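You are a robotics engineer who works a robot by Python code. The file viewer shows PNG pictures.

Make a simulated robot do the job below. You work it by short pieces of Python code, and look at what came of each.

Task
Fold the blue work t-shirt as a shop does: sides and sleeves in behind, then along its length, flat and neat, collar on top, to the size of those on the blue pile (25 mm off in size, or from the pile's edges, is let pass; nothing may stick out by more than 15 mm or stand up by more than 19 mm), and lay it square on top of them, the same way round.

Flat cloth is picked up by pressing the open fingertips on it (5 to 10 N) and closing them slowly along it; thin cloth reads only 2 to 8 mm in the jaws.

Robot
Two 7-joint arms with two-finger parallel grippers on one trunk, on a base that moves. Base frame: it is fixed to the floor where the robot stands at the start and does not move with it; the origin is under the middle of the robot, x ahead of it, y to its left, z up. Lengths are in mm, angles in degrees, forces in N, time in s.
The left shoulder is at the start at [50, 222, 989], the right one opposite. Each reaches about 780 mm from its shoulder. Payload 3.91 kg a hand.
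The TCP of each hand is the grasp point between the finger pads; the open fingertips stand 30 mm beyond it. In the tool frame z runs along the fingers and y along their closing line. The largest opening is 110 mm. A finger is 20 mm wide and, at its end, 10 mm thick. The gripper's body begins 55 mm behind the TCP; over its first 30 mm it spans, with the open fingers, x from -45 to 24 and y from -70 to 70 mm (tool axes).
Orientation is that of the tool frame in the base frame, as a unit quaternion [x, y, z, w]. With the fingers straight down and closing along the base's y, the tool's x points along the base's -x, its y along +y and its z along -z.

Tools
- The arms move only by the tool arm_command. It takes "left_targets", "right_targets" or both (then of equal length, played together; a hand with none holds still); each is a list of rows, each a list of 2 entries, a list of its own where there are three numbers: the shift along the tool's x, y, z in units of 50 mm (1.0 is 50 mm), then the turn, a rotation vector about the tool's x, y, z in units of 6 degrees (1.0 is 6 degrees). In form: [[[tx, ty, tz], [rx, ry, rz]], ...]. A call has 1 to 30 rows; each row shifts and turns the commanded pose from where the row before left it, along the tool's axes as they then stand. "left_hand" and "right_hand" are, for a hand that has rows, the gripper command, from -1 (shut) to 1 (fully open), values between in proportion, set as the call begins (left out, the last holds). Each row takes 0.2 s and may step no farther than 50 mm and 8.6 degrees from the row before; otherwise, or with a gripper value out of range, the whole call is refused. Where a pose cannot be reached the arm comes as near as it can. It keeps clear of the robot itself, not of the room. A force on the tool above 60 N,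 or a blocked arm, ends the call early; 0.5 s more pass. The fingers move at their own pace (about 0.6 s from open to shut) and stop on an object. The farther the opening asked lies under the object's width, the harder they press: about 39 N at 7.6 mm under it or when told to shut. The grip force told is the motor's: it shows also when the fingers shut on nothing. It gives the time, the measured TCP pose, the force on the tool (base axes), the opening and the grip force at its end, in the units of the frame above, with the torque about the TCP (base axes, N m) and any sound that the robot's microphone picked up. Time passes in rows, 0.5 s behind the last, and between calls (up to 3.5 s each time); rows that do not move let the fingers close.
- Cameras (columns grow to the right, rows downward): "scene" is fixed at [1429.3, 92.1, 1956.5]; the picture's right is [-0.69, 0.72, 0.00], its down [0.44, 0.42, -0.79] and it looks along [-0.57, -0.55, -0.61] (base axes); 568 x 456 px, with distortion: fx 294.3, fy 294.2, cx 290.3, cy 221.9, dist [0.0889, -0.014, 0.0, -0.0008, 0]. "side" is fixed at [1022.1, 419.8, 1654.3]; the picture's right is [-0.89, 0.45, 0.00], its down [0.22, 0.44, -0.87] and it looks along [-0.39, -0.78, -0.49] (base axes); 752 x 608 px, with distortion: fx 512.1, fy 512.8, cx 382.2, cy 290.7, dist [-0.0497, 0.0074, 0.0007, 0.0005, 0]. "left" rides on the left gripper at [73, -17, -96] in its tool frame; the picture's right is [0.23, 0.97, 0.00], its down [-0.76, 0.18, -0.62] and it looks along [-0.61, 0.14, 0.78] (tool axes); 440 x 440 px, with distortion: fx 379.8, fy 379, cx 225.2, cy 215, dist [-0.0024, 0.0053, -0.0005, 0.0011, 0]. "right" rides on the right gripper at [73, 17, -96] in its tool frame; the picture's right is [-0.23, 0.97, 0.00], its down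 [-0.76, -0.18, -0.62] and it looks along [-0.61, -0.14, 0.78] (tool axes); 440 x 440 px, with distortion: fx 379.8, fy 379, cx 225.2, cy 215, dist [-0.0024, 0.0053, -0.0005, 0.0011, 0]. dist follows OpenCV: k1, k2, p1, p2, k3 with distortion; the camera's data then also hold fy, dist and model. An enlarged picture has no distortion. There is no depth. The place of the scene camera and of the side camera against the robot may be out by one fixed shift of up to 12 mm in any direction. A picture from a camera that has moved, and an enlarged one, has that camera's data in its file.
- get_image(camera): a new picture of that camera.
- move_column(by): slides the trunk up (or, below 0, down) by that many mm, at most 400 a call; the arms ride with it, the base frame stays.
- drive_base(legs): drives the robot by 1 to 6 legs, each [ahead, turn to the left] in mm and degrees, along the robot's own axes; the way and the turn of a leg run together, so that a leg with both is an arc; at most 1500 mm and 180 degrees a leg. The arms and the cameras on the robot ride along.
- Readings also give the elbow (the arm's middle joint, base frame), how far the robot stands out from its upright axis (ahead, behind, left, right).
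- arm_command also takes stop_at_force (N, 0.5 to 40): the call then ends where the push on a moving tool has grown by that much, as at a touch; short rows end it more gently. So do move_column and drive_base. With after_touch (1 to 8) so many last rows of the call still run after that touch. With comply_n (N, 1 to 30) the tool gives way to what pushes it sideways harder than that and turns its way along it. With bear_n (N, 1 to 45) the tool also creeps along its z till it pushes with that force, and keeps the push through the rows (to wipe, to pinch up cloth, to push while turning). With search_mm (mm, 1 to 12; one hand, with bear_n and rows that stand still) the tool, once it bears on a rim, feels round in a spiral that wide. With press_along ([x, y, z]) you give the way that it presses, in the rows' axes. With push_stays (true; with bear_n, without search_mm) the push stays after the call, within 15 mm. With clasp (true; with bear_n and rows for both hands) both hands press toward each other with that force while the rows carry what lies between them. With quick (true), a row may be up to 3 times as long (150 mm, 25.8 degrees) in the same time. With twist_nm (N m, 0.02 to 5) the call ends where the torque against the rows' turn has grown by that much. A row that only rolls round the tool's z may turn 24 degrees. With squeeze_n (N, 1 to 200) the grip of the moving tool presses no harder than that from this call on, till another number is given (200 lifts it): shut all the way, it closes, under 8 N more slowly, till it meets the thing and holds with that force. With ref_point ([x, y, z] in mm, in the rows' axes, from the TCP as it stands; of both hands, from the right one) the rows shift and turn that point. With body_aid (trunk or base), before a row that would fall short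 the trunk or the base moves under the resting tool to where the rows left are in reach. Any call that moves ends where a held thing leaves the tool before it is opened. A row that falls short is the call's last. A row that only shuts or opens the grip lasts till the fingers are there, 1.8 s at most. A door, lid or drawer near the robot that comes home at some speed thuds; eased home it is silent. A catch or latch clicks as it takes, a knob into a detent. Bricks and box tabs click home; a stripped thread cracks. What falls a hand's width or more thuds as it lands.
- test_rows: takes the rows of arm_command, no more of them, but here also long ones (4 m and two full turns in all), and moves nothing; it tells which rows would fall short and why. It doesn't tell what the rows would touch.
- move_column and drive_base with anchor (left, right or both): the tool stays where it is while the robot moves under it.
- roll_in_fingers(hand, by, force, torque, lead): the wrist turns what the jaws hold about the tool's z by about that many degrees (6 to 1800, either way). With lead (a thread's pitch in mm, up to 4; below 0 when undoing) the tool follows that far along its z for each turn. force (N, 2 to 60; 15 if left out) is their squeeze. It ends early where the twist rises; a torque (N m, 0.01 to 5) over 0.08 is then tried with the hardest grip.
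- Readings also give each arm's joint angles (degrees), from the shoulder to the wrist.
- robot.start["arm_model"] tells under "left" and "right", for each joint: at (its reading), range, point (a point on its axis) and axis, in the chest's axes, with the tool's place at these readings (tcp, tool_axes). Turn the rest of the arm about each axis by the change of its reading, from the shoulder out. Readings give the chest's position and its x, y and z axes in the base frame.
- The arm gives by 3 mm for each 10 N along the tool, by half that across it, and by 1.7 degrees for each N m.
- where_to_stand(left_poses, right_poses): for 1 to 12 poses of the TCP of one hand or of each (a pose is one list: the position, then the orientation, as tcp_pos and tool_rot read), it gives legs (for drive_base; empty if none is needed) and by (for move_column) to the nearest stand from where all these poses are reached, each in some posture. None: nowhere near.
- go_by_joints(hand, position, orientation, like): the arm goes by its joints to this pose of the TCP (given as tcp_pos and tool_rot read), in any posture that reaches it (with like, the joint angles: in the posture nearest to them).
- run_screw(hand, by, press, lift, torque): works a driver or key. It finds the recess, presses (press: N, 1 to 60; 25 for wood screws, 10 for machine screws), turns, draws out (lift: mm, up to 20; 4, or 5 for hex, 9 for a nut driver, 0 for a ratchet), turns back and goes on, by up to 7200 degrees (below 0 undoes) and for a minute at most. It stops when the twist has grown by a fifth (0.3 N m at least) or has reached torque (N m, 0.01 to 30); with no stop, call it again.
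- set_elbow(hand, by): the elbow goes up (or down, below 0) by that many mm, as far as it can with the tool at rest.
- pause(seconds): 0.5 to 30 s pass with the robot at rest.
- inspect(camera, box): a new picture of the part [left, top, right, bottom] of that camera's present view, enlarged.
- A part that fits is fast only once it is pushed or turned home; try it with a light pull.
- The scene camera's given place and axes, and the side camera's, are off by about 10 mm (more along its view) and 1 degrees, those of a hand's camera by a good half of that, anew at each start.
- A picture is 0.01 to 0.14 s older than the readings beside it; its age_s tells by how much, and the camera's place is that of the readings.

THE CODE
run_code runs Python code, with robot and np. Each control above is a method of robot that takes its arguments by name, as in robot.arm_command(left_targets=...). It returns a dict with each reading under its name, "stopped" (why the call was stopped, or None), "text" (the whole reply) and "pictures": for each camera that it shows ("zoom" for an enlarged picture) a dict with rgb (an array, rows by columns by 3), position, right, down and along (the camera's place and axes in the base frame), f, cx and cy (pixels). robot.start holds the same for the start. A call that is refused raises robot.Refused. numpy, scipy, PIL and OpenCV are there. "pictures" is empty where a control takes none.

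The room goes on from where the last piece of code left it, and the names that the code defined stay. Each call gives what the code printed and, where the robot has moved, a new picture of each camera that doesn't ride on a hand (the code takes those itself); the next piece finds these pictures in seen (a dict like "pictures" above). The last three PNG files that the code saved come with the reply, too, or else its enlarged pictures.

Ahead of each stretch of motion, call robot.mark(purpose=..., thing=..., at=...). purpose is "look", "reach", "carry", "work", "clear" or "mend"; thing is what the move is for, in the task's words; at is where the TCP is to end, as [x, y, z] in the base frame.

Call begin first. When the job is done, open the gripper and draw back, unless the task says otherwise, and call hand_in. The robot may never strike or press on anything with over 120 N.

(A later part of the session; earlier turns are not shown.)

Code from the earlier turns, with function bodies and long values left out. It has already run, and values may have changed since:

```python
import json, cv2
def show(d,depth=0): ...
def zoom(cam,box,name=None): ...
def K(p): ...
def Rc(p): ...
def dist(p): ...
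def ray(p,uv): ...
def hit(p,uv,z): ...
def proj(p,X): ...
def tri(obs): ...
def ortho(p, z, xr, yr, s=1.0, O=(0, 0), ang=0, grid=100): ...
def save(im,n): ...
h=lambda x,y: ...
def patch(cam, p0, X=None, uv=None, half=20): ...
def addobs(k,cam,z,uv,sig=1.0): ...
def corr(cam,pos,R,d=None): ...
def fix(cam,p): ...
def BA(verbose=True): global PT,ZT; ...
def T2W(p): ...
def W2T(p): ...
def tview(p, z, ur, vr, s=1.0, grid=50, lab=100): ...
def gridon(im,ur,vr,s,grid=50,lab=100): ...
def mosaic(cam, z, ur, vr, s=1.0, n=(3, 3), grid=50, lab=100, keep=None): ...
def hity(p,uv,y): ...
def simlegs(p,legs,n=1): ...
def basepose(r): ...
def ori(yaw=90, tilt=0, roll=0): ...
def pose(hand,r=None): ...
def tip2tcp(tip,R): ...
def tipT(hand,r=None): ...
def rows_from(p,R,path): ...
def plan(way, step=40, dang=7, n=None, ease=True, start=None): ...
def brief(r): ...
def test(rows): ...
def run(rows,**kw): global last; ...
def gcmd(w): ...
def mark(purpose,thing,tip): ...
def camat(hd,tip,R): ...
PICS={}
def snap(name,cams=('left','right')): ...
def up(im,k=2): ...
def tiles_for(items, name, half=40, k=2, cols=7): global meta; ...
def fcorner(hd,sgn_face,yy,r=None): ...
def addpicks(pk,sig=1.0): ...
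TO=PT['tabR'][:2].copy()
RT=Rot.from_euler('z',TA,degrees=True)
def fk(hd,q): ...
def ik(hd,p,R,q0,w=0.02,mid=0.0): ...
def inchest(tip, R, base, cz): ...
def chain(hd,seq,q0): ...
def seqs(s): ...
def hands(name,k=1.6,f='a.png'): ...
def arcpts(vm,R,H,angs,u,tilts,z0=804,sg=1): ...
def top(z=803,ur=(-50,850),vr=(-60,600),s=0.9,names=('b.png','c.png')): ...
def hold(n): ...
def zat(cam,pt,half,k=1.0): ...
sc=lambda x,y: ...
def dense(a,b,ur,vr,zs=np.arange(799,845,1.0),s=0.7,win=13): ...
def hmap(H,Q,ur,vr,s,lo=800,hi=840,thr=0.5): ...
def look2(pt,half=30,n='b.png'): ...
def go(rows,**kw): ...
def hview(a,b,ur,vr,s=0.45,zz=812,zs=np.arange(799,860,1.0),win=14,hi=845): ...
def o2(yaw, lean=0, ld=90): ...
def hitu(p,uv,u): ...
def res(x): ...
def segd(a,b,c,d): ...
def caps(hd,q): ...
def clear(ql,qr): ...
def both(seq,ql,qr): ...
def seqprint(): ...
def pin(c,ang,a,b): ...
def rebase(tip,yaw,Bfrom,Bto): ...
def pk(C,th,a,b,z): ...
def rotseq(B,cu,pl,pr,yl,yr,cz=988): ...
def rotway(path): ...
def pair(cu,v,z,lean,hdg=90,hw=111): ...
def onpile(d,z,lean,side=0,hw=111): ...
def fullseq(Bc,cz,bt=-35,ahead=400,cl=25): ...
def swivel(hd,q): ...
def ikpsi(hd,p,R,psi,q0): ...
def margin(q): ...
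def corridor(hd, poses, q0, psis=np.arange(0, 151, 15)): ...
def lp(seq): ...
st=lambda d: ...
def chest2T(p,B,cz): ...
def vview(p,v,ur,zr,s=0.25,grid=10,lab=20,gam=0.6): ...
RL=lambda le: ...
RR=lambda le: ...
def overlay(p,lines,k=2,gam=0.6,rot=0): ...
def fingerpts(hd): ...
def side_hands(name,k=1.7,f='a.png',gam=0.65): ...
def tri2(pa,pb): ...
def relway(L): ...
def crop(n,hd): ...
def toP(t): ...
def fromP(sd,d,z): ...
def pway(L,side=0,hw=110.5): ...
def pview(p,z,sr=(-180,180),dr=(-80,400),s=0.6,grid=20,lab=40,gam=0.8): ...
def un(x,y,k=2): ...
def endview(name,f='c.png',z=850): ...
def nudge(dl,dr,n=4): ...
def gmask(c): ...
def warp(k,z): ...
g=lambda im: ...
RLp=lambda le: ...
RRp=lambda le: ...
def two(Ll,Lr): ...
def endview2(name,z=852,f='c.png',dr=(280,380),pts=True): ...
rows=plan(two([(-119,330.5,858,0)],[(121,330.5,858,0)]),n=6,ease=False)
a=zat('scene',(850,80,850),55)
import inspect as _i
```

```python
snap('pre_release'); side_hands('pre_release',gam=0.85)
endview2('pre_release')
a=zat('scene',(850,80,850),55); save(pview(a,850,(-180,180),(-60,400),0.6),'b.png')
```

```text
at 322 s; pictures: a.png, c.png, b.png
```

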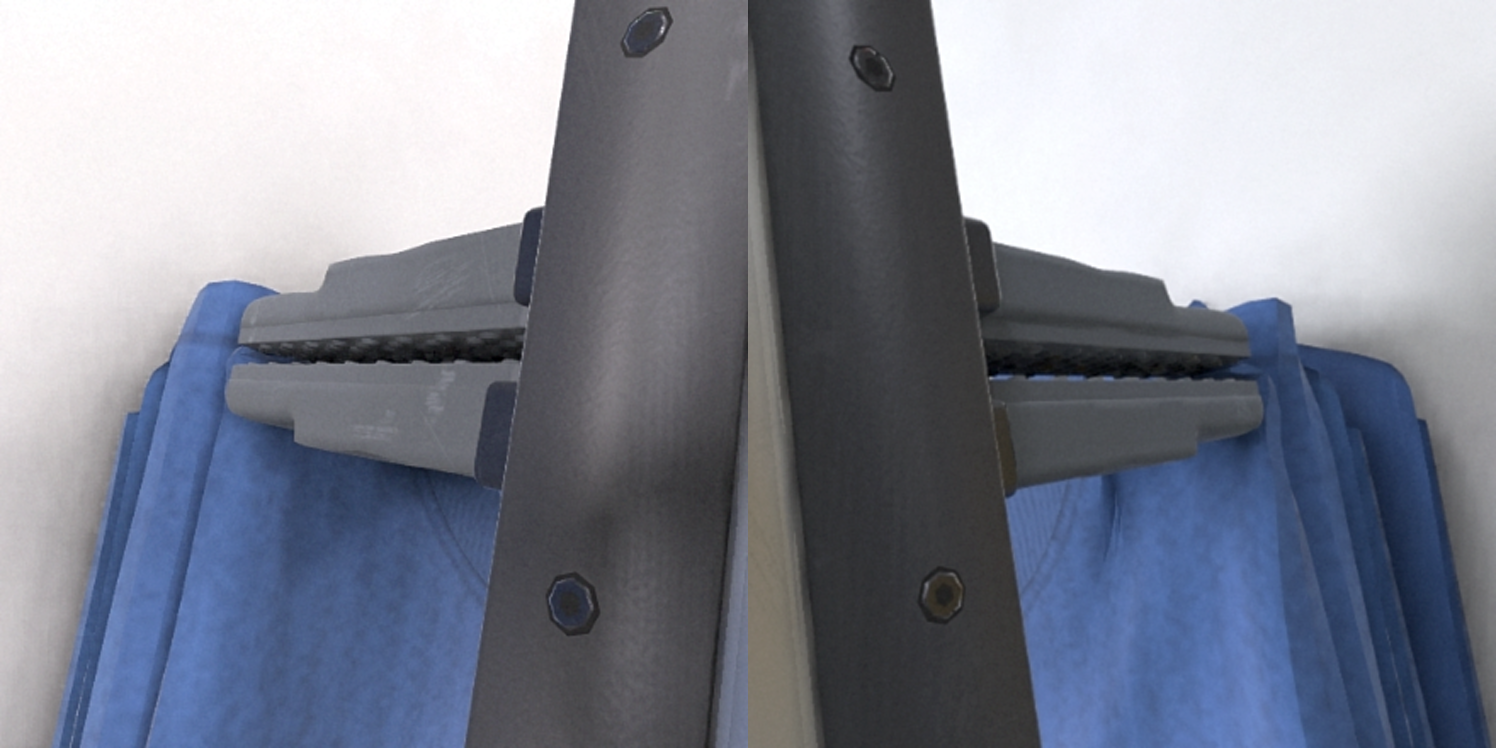

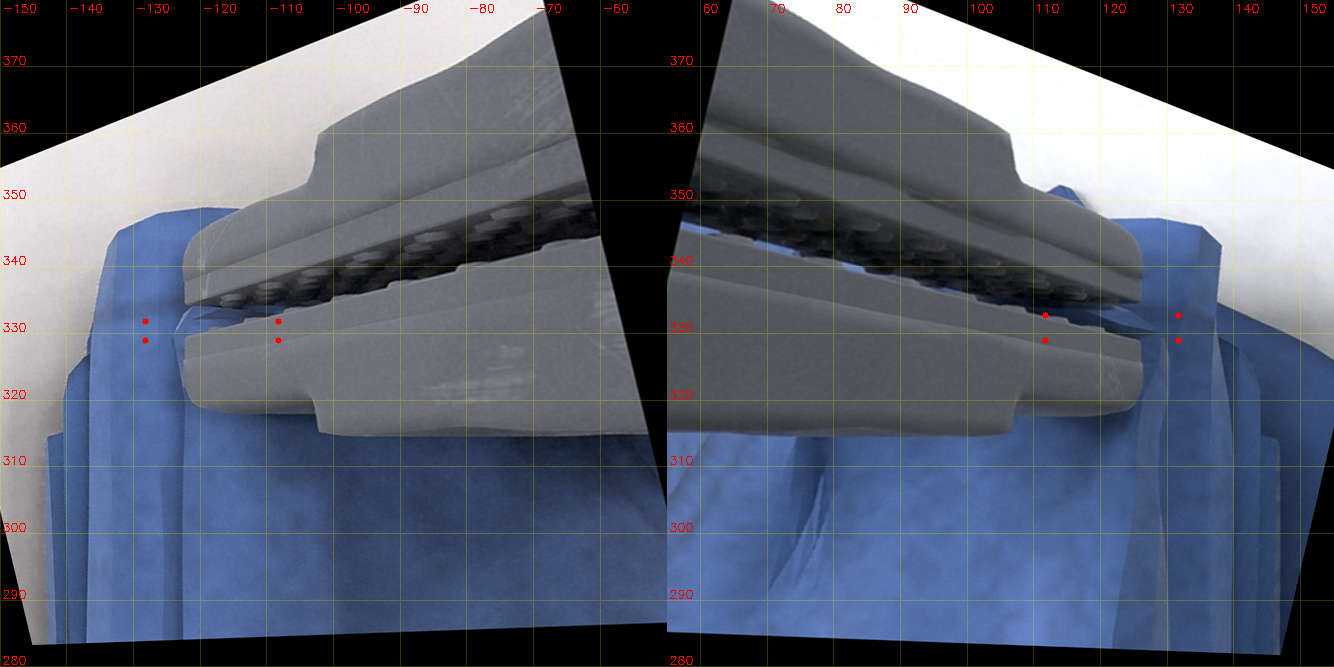

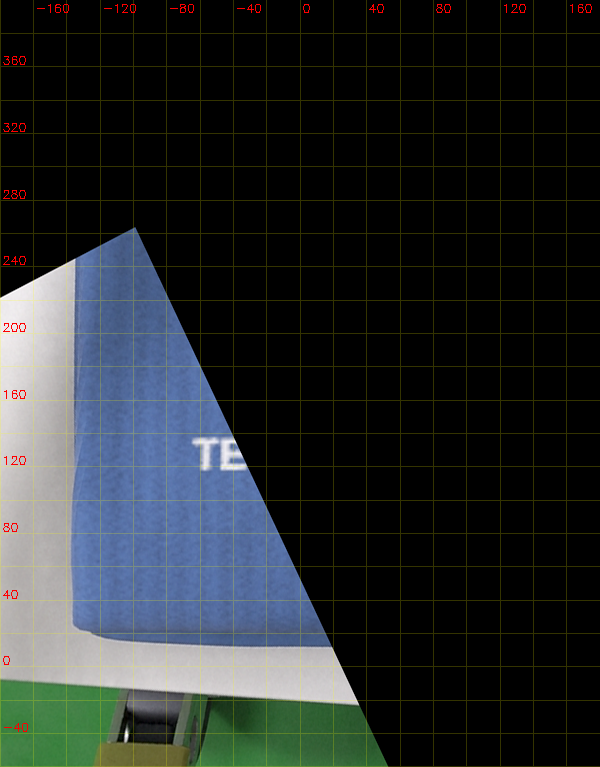

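```python
mark('clear','blue work t-shirt',fromP(0,345,935))
r1=plan(two([(-118,340,857.5,1),(-118,350,858.5,2.5),(-118,351,872,3)],[(122,340,858.5,1),(122,350,859,2.5),(122,351,872,3)]),step=6,dang=2)
r1={h:hold(2)+v for h,v in r1.items()}
print(len(r1['left']))
go(r1,left_hand=gcmd(28),right_hand=gcmd(28),squeeze_n=200)
snap('rel1'); side_hands('rel1',gam=0.85); endview2('rel1')
print(toP(tipT('left')), toP(tipT('right')))
```

```text
9
9 rows: every row is in reach
t 324.6 stopped None base [ 894.6 -229.3   91.2] chest z 1114.7
left tip [765.4 381.3 871.9] z-axis [-0.01  0.05 -1.  ] y-axis [-0.07  1.    0.05] F [ 0.4 -1.5  0.8] w 27.8 gf 0.0 q [87.5, 8.8, -89.6, 41.1, 86.5, -85.9, -54.9] elb [ 637.  113. 1102.]
right tip [1005.1  397.9  871.2] z-axis [ 0.    0.05 -1.  ] y-axis [ 0.07 -1.   -0.05] F [-0.  -1.  -1.2] w 27.8 gf 0.2 q [86.8, 7.4, -87.4, 34.7, 85.0, -86.4, -65.2] elb [1125.  126. 1099.]
["left joints allow a turn about the tool's z of: [110.0, -220.0]", "right joints allow a turn about the tool's z of: [230.0, -100.0]", 'stops so far: 4']
[-118.3  351.5  871.9] [121.9 351.3 871.2]
at 325 s; pictures: scene, side, a.png, c.png
```

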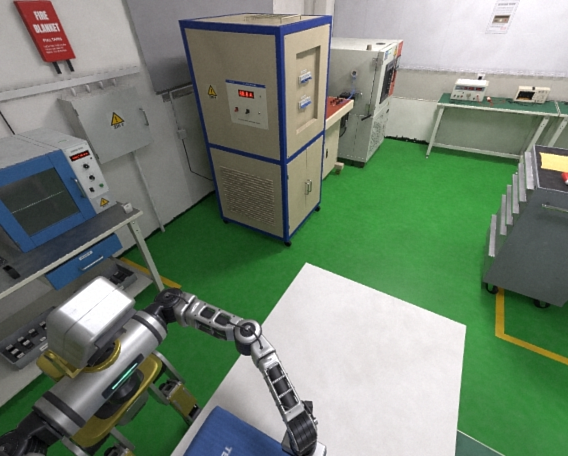

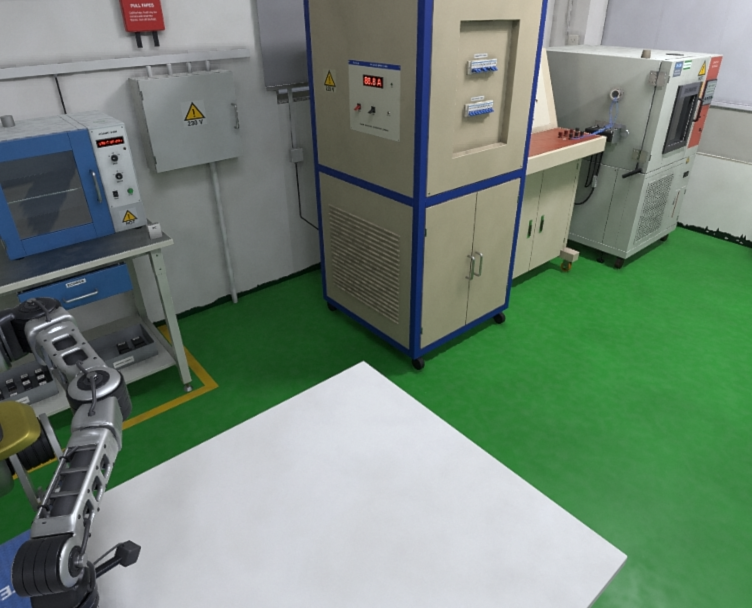

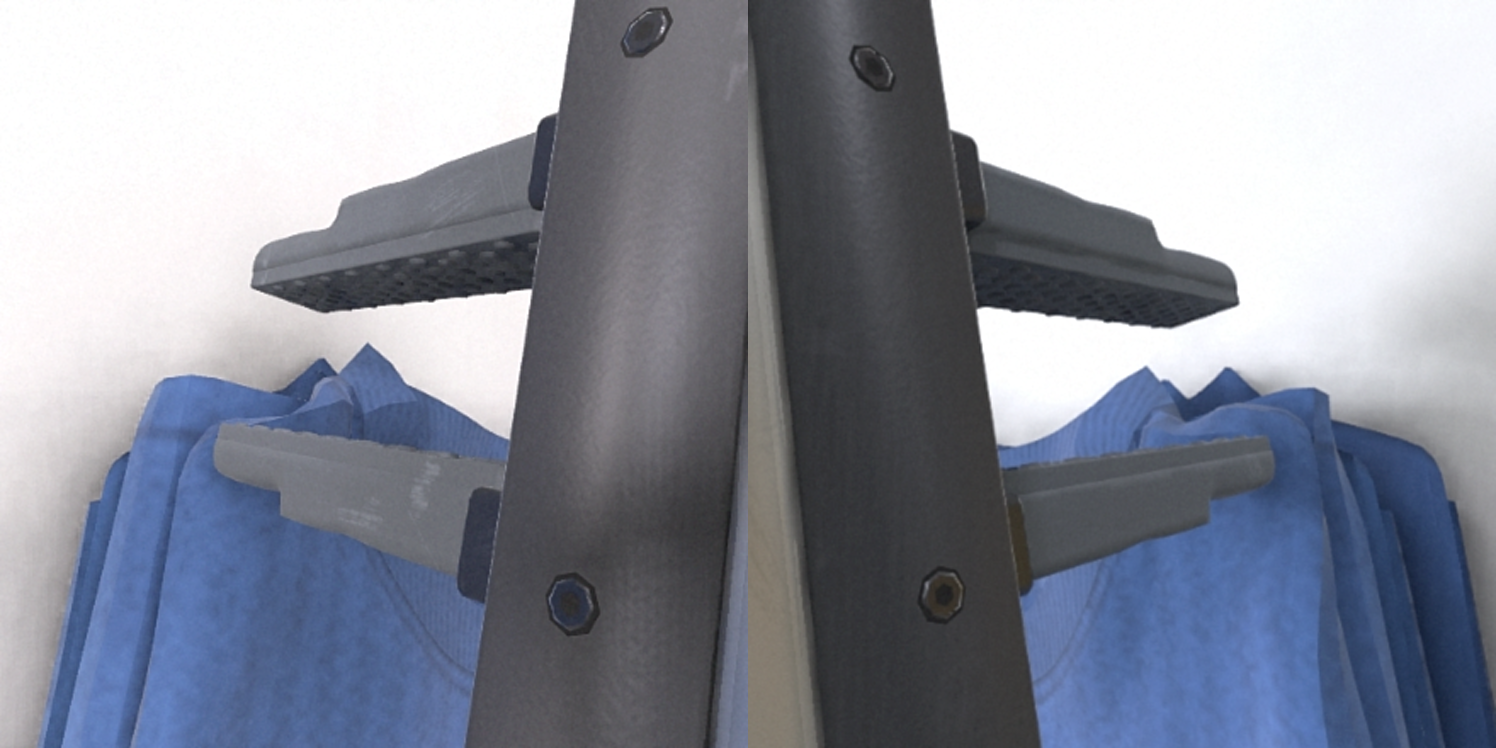

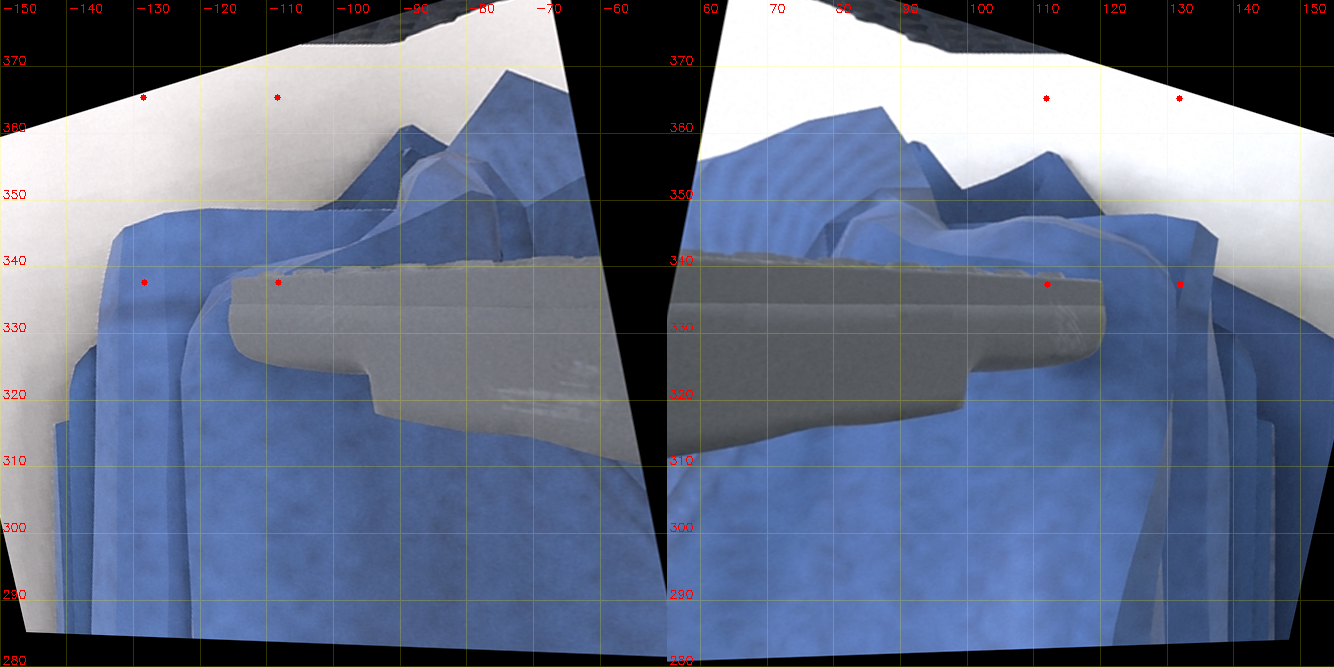

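```python
mark('clear','blue work t-shirt',fromP(0,345,935))
r1=plan(two([(-118,350,895,3.5),(-118,345,935,4)],[(122,350,895,3.5),(122,345,935,4)]),step=20,dang=3)
go(r1,left_hand=gcmd(100),right_hand=gcmd(100))
snap('rel2'); side_hands('rel2',gam=0.85); endview('rel2')
print(toP(tipT('left')), toP(tipT('right')))
```

```text
4 rows: every row is in reach
t 325.9 stopped None base [ 894.6 -229.3   91.2] chest z 1114.6
left tip [766.2 374.1 935.5] z-axis [-0.01  0.07 -1.  ] y-axis [-0.07  0.99  0.07] F [-0.4 -2.2 -0.4] w 99.8 gf 0.1 q [93.0, 11.6, -86.8, 47.5, 86.7, -91.8, -51.5] elb [ 623.  111. 1131.]
right tip [1005.8  390.5  935.8] z-axis [-0.01  0.07 -1.  ] y-axis [ 0.07 -1.   -0.07] F [ 0.2  0.4 -2.1] w 99.8 gf 0.1 q [92.1, 11.6, -84.4, 43.2, 85.3, -92.1, -61.1] elb [1148.  125. 1128.]
["left joints allow a turn about the tool's z of: [120.0, -220.0]", "right joints allow a turn about the tool's z of: [230.0, -110.0]", 'stops so far: 4']
[-118.   344.2  935.5] [122.  343.8 935.8]
at 326 s; pictures: scene, side, a.png, c.png
```

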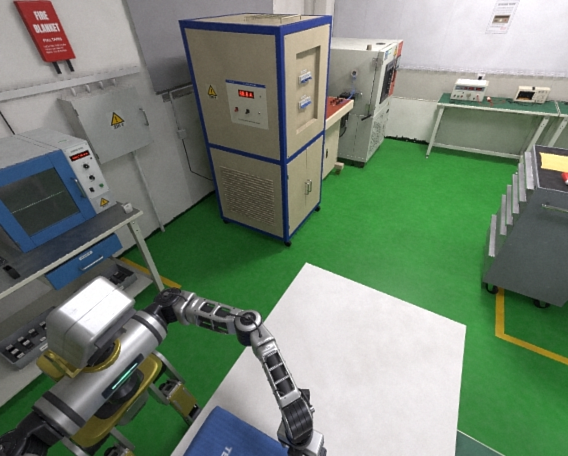

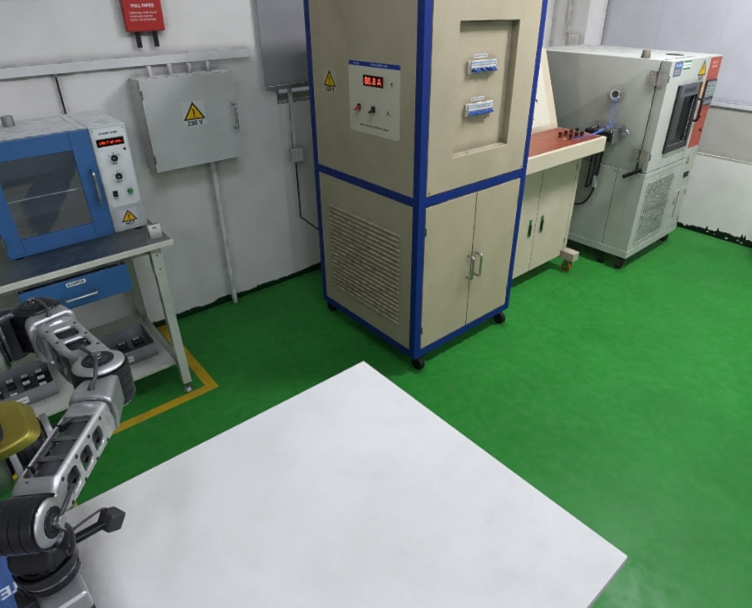

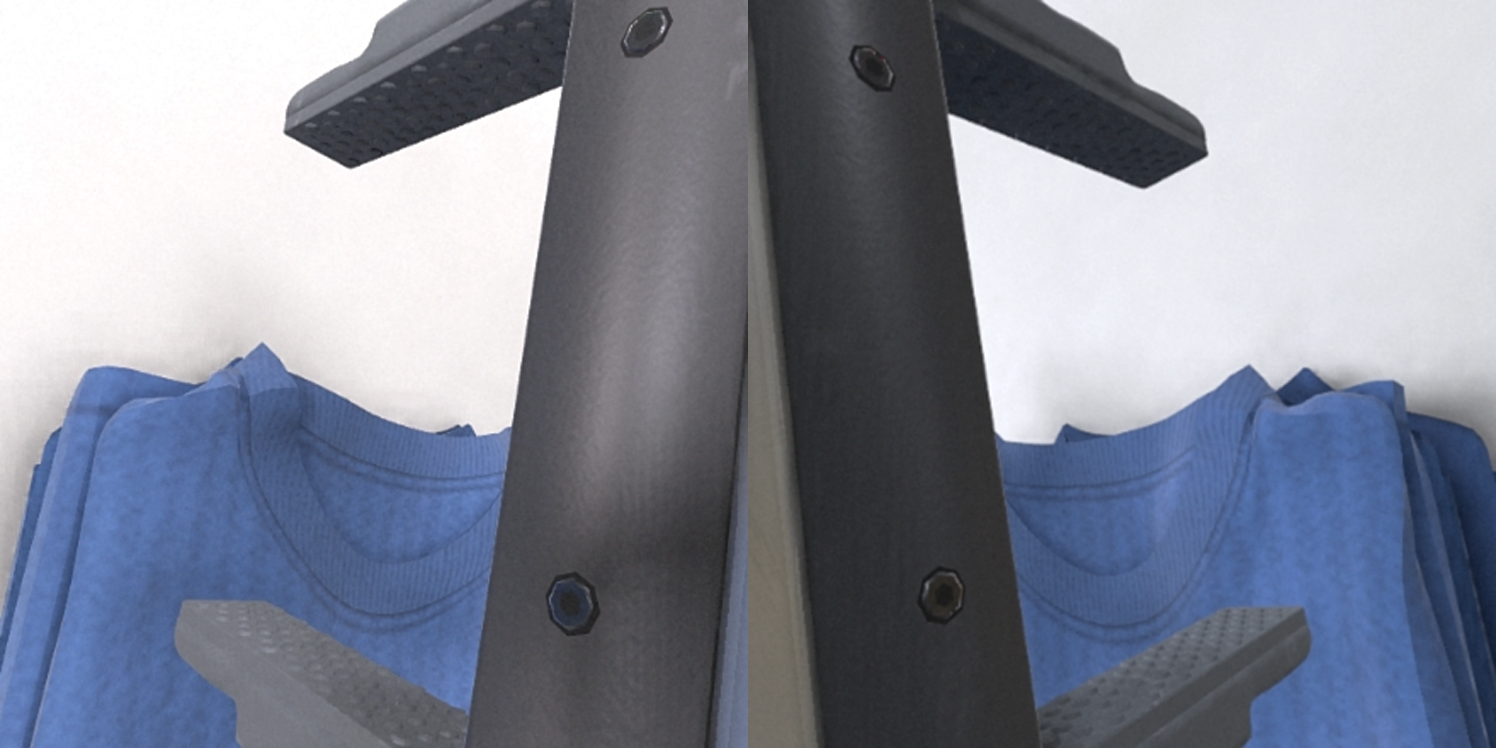

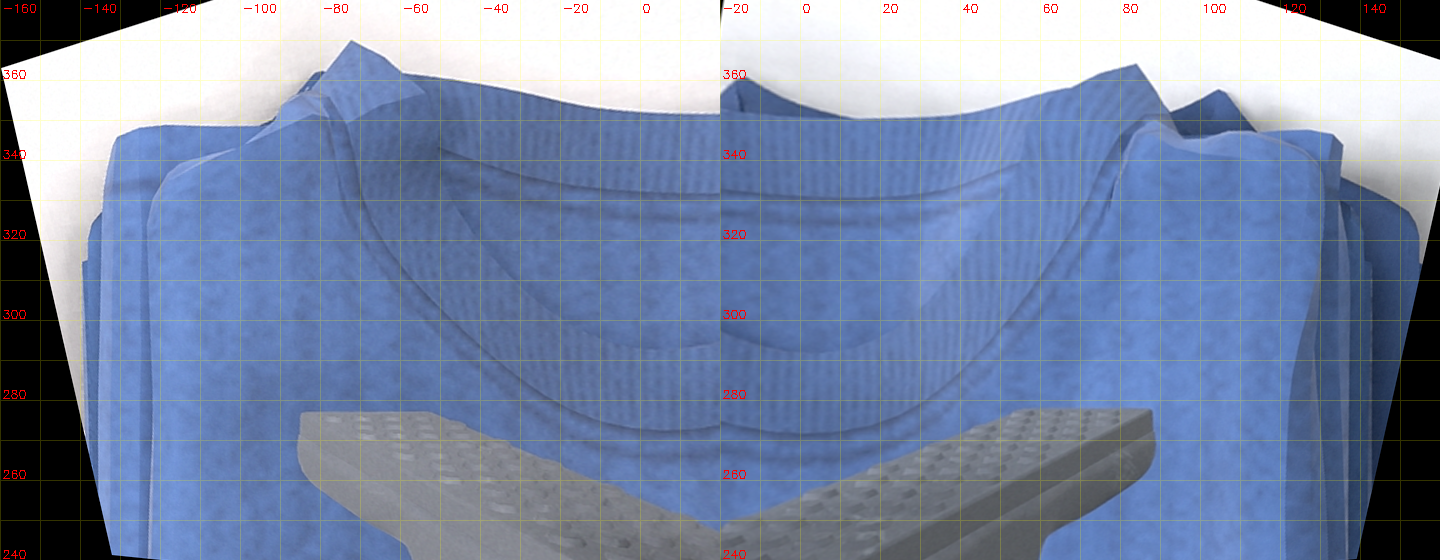

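```python
zl=zat('left',fromP(-30,320,858),110); zr=zat('right',fromP(30,320,858),110)
PICS[('rel2c','left')]=zl; PICS[('rel2c','right')]=zr
save(np.hstack([pview(zl,860,(-120,120),(240,385),0.33,10,20),pview(zr,860,(-120,120),(240,385),0.33,10,20)]),'a.png')
print(toP(W2T(zl['position'])),toP(W2T(zr['position'])))
```

```text
[-186.9  318.7 1060.8] [ 194.7  317.1 1061.3]
at 326 s; pictures: a.png
```

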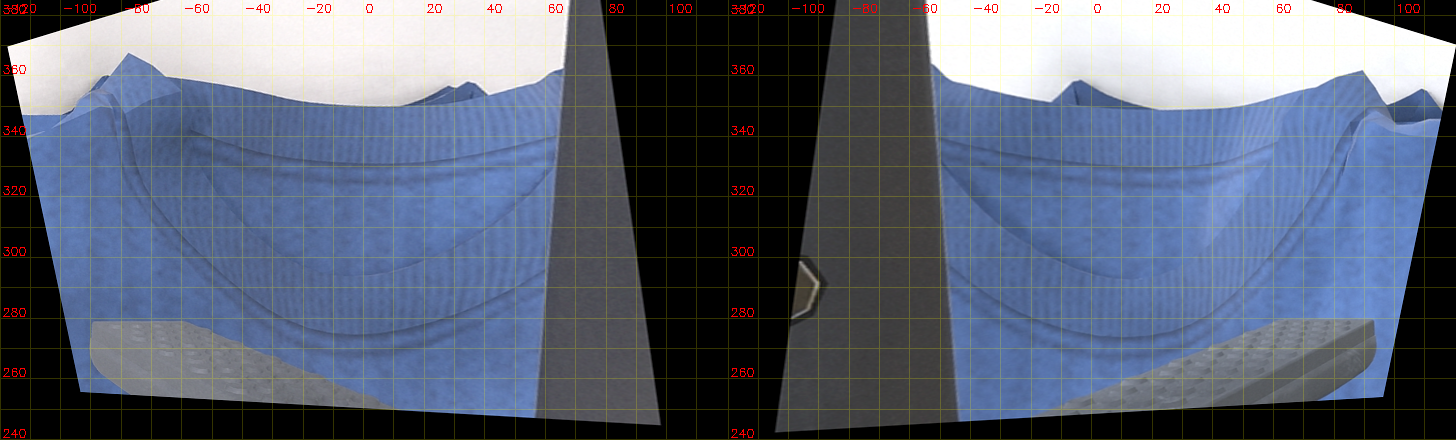

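```python
def tp(items):
    obs=[]
    for key,(sd,d,z) in items:
        p=PICS[key]; obs.append((p,proj(p,T2W(fromP(sd,d,z)))[0]))
    X,e=tri(obs); return np.round(toP(W2T(X)),1),e
print('L tip',tp([(('rel1z','left'),(-74,369.5,852)),(('rel2z','left'),(-72.3,370,850))]))
print('R tip',tp([(('rel1z','right'),(87.2,364,852)),(('rel2z','right'),(84,364,850))]))
print('L hem corner',tp([(('rel1z','left'),(-131.5,346,852)),(('rel2z','left'),(-130.7,346,850))]))
print('R hem corner',tp([(('rel1z','right'),(137.6,344.2,852)),(('rel2z','right'),(135.7,344,850))]))
print('R pile tip',tp([(('rel1z','right'),(112.2,357.3,852)),(('rel2z','right'),(104.6,357.6,850))]))
o=[]
for hd,sg in(('left',-1),('right',1)):
    p=zat(hd,fromP(sg*95,342,858),42); PICS[('rel2zz',hd)]=p
    o.append(pview(p,858,(-145,-50) if sg<0 else (50,145),(305,380),0.13,10,10,gam=0.9))
save(np.hstack(o),'a.png')
```

```text
L tip (array([-71.9, 370.2, 849.2]), [array([-0.1, -0. ]), array([0.1, 0.1])])
R tip (array([ 79.6, 366.2, 841.6]), [array([ 1.5, -0.2]), array([-0.9,  0.1])])
L hem corner (array([-130.5,  346.2,  849.3]), [array([-0.5, -0.2]), array([0.4, 0.2])])
R hem corner (array([132.4, 345.6, 838.4]), [array([ 0.7, -0.2]), array([-0.3,  0.2])])
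R pile tip (array([ 83.2, 367.6, 799.8]), [array([ 1.2, -0.2]), array([-0.7,  0.1])])
at 326 s; pictures: a.png
```

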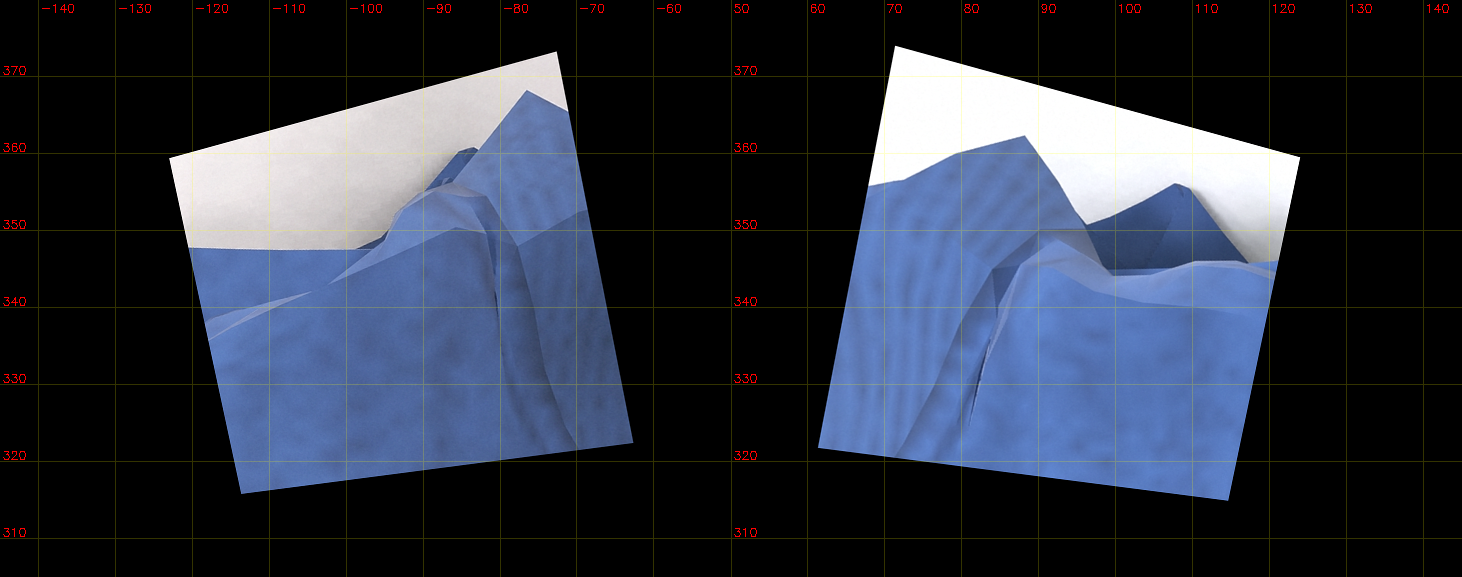

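```python
mark('clear','blue work t-shirt',fromP(0,200,1000))
r1=plan(two([(-118,290,975,4),(-118,200,1000,4)],[(122,290,975,4),(122,200,1000,4)]),step=35,dang=3)
go(r1)
snap('back1'); side_hands('back1',gam=0.85)
zl=zat('left',fromP(0,200,860),200); zr=zat('right',fromP(0,200,860),200)
PICS[('back1z','left')]=zl; PICS[('back1z','right')]=zr
pl=fix('left',PICS[('back1','left')]) ; pr=fix('right',PICS[('back1','right')])
save(np.hstack([pview(pl,860,(-180,180),(-20,400),0.5),pview(pr,860,(-180,180),(-20,400),0.5)]),'b.png')
```

```text
6 rows: every row is in reach
t 327.6 stopped None base [ 894.6 -229.2   91.2] chest z 1114.8
left tip [ 774.8  230.3 1000. ] z-axis [-0.    0.07 -1.  ] y-axis [-0.07  1.    0.07] F [-0.7 -1.7  0.7] w 99.8 gf 0.1 q [100.3, 30.6, -84.0, 94.9, 96.4, -98.8, -22.2] elb [ 529.   75. 1164.]
right tip [1015.3  246.8  999.4] z-axis [-0.    0.07 -1.  ] y-axis [ 0.07 -0.99 -0.07] F [-0.4  0.1  0.4] w 99.8 gf 0.1 q [98.2, 33.9, -81.6, 94.4, 94.2, -100.3, -31.5] elb [1258.   87. 1155.]
["left joints allow a turn about the tool's z of: [150.0, -190.0]", "right joints allow a turn about the tool's z of: [200.0, -140.0]", 'stops so far: 4']
at 328 s; pictures: scene, side, a.png, b.png
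```

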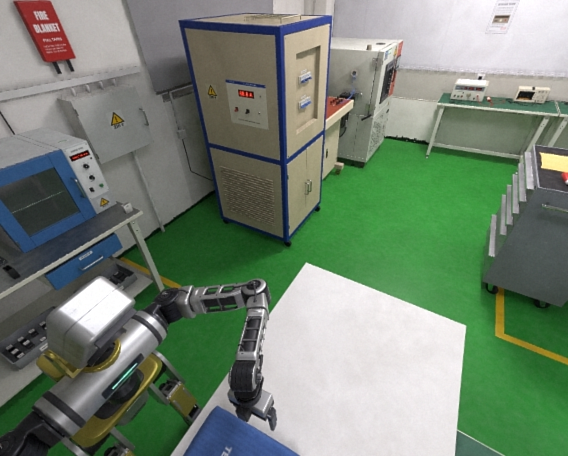

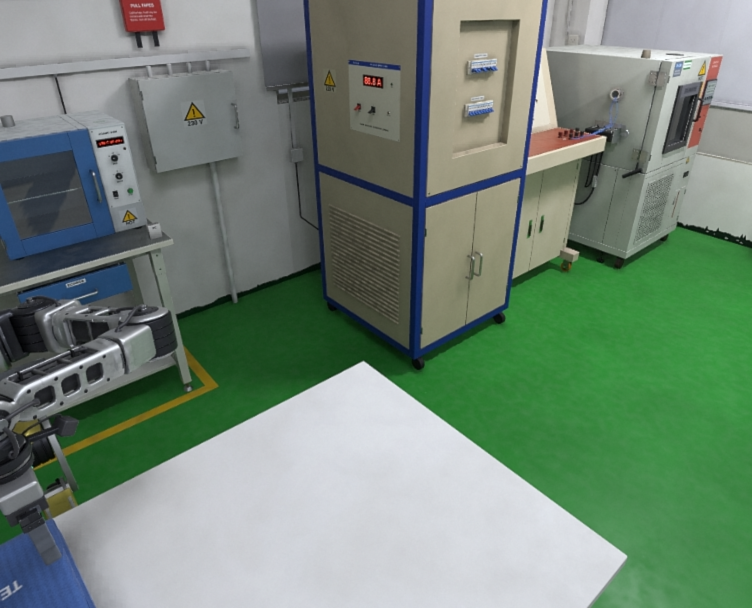

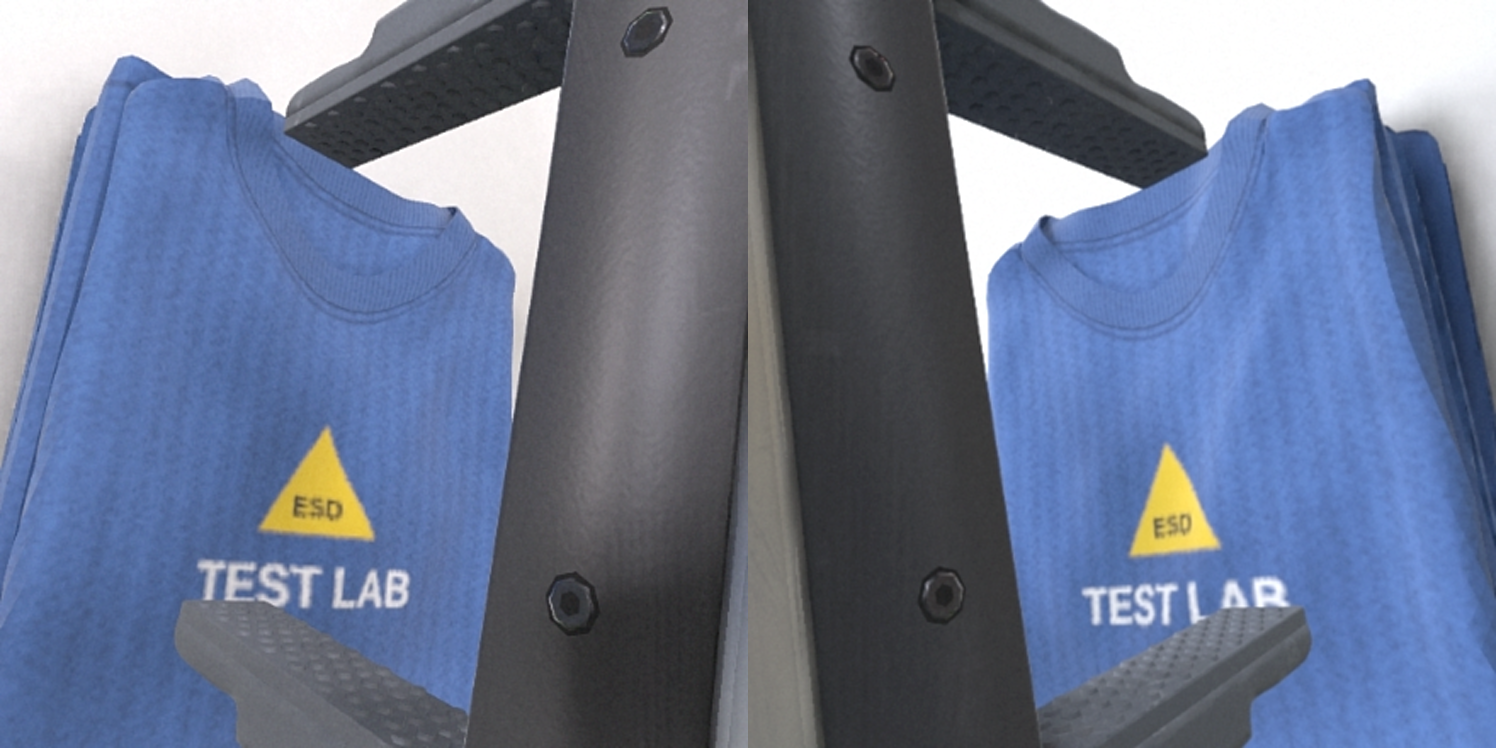

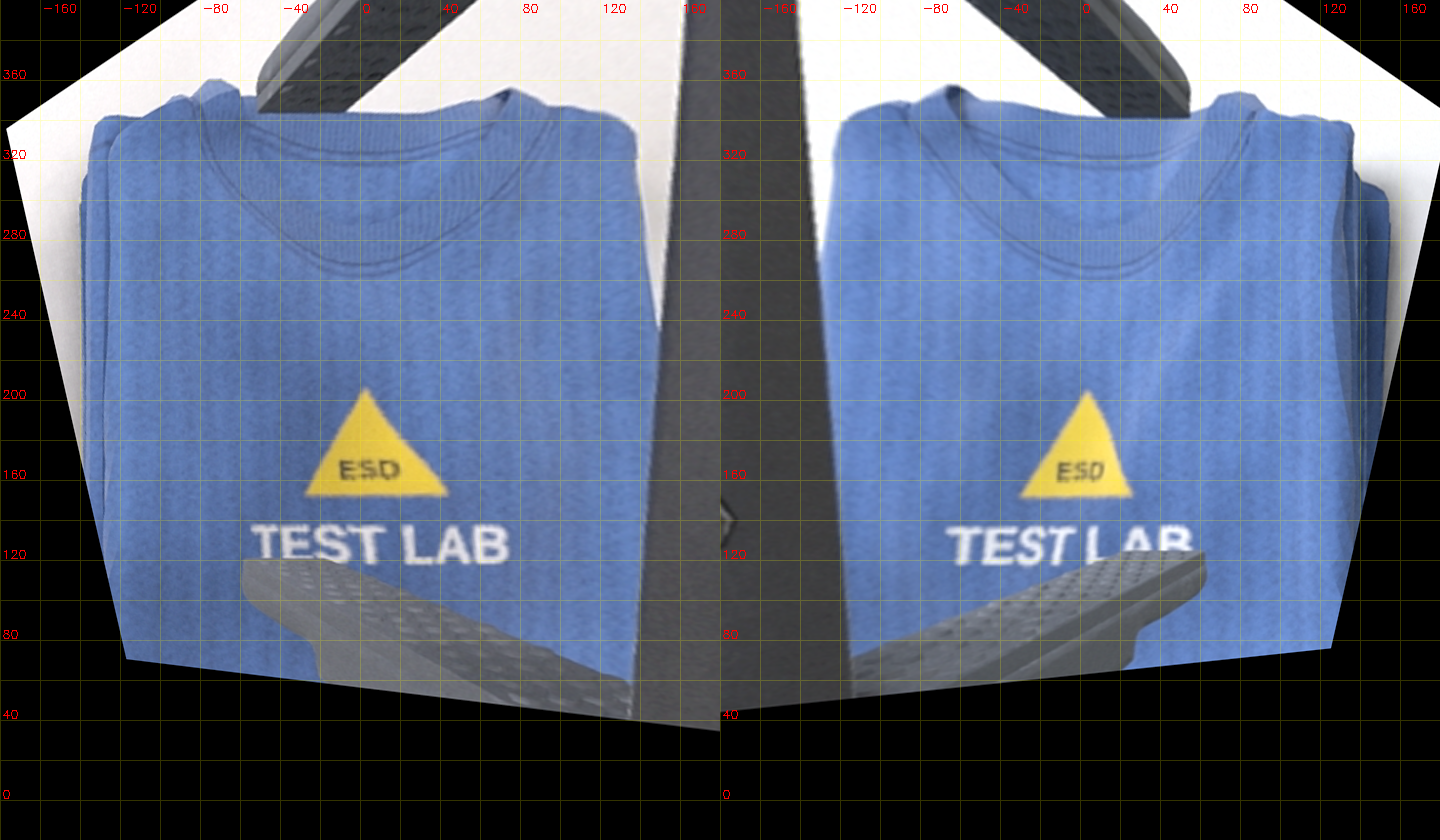

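```python
def pw(p,z,sr,dr,s):
    Sd,Dd=np.meshgrid(np.arange(sr[0],sr[1],s),np.arange(dr[1],dr[0],-s))
    U,V,_=fromP(Sd.ravel(),Dd.ravel(),0)
    W=RT.apply(np.stack([U,V,np.full(U.size,z)],1))+np.array([TO[0],TO[1],0])
    uv=proj(p,W).reshape(*Sd.shape,2).astype(np.float32)
    return cv2.remap(p['rgb'],uv[...,0],uv[...,1],cv2.INTER_CUBIC)
def multi(cam,pts,half):
    return [zat(cam,fromP(*q),half) for q in pts]
def mos(ps,z,sr,dr,s):
    out=None
    for p in ps:
        im=pw(p,z,sr,dr,s); m=cv2.erode((im.sum(2)>0).astype('u1'),np.ones((5,5),'u1'))>0
        if out is None: out=im*m[...,None]
        else:
            e=(out.sum(2)==0)&m; out[e]=im[e]
    return out
def pdense(A,B,sr,dr,s=0.7,zs=np.arange(842,892,1.0),win=16,dy=(0,)):
    def nrm(im):
        g=cv2.cvtColor(im,cv2.COLOR_RGB2GRAY).astype('f4'); g=cv2.GaussianBlur(g,(0,0),1.0); n=g-cv2.GaussianBlur(g,(0,0),5); return np.clip(n,-6,6)
    best=None
    Cs={y:[] for y in dy}
    for z in zs:
        a=nrm(mos(A,z,sr,dr,s)); b0=nrm(mos(B,z,sr,dr,s)); f=lambda x:cv2.GaussianBlur(x,(0,0),win/2)
        for y in dy:
            b=np.roll(b0,y,0); Cs[y].append(f(a*b)/np.sqrt(f(a*a)*f(b*b)+1e-3))
    sc={y:np.array(C).max(0).mean() for y,C in Cs.items()}; y=max(sc,key=sc.get); print('dy',y,{k:round(float(v),3) for k,v in sc.items()})
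    C=np.array(Cs[y]); return zs[C.argmax(0)],C.max(0)
def pmap(H,Q,sr,dr,s,lo=845,hi=885,thr=0.45):
    im=cv2.applyColorMap(np.clip((H-lo)/(hi-lo)*255,0,255).astype('u1'),cv2.COLORMAP_TURBO)[...,::-1].copy(); im[Q<thr]=60
    for i in range(20,H.shape[0],30):
        for j in range(20,H.shape[1],30):
            if Q[i,j]>thr: cv2.putText(im,str(int(H[i,j]-800)),(j-6,i+4),0,0.38,(0,0,0),1)
    for v in range(int(np.ceil(dr[0]/40)*40),int(dr[1]),40): cv2.putText(im,str(v),(2,int((dr[1]-v)/s)),0,.4,(255,255,255),1)
    for u in range(int(np.ceil(sr[0]/40)*40),int(sr[1]),40): cv2.putText(im,str(u),(int((u-sr[0])/s),12),0,.4,(255,255,255),1)
    return im
A=multi('left',[(-70,270,860),(-70,160,860),(70,270,860),(70,160,860)],105)+[pl]
B=multi('right',[(70,270,860),(70,160,860),(-70,270,860),(-70,160,860)],105)+[pr]
PICS[('back1m','left')]=A; PICS[('back1m','right')]=B
sr=(-160,160); dr=(90,380)
H,Q=pdense(A,B,sr,dr,s=0.5,win=20,dy=(-4,-3,-2,-1,0,1))
save(np.hstack([mos(A,860,sr,dr,0.5),pmap(H,Q,sr,dr,0.5)]),'a.png')
m=Q>0.5; print(np.percentile(H[m],[5,25,50,75,95,99]))
```

```text
dy -3 {-4: 0.507, -3: 0.509, -2: 0.485, -1: 0.45, 0: 0.419, 1: 0.393}
[849. 858. 862. 868. 873. 883.]
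at 328 s; pictures: a.png
```

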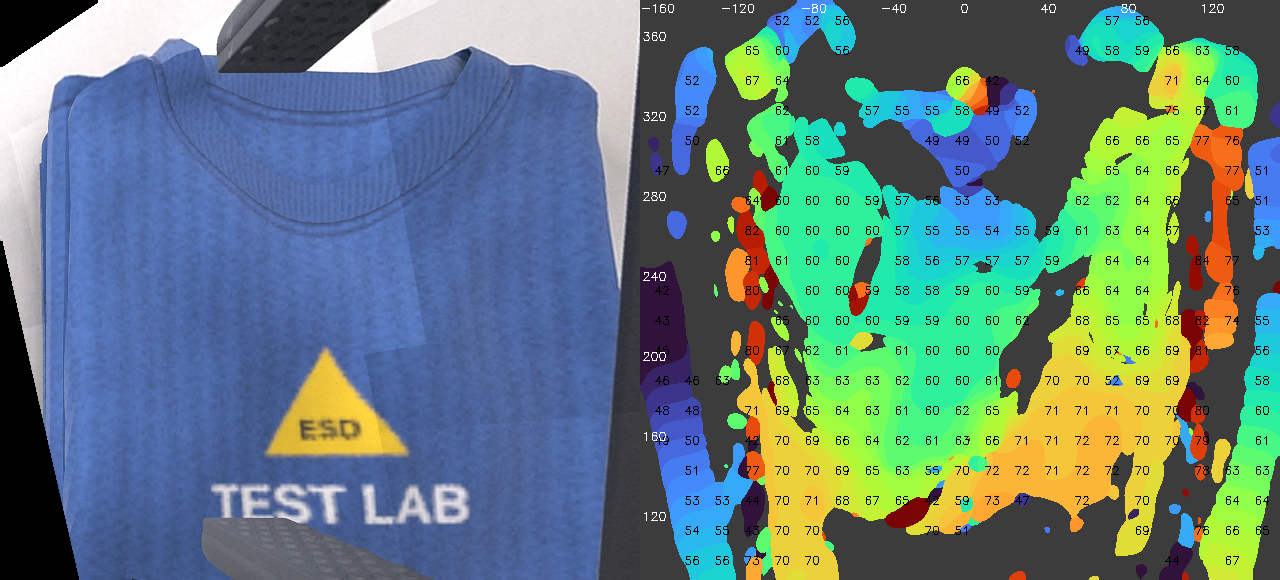

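```python
mark('clear','blue work t-shirt',fromP(0,60,1015))
r1=plan(two([(-118,60,1015,4)],[(122,60,1015,4)]),step=35,dang=3)
go(r1)
snap('back2'); side_hands('back2',gam=0.85)
pl=fix('left',PICS[('back2','left')]) ; pr=fix('right',PICS[('back2','right')])
save(np.hstack([pview(pl,865,(-180,180),(-60,260),0.5),pview(pr,865,(-180,180),(-60,260),0.5)]),'b.png')
A=multi('left',[(-70,160,865),(-70,50,865),(70,160,865),(70,50,865)],100)+[pl]
B=multi('right',[(70,160,865),(70,50,865),(-70,160,865),(-70,50,865)],100)+[pr]
PICS[('back2m','left')]=A; PICS[('back2m','right')]=B
sr=(-160,160); dr=(-20,240)
H,Q=pdense(A,B,sr,dr,s=0.5,win=20,dy=(-5,-4,-3,-2,-1,0))
save(np.hstack([mos(A,865,sr,dr,0.5),pmap(H,Q,sr,dr,0.5)]),'c.png')
m=Q>0.5; print(np.percentile(H[m],[5,25,50,75,95,99]))
```

```text
5 rows: every row is in reach
t 329.1 stopped None base [ 894.6 -229.2   91.2] chest z 1115.0
left tip [ 786.2   91.3 1015.6] z-axis [-0.    0.07 -1.  ] y-axis [-0.07  1.    0.07] F [-0.6 -1.   1.4] w 99.8 gf 0.0 q [103.7, 36.2, -78.0, 124.5, 106.7, -99.9, 3.3] elb [ 504.   57. 1179.]
right tip [1026.   107.7 1014.6] z-axis [-0.    0.07 -1.  ] y-axis [ 0.07 -1.   -0.07] F [ 0.3 -0.5  0.6] w 99.8 gf 0.1 q [101.8, 44.8, -76.5, 125.8, 105.9, -101.8, -9.1] elb [1304.   52. 1166.]
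["left joints allow a turn about the tool's z of: [170.0, -210.0]", "right joints allow a turn about the tool's z of: [190.0, -160.0]", 'stops so far: 4']
dy -5 {-5: 0.58, -4: 0.572, -3: 0.531, -2: 0.477, -1: 0.428, 0: 0.393}
[843. 863. 869. 871. 879. 888.]
at 329 s; pictures: scene, side, a.png, b.png, c.png
```

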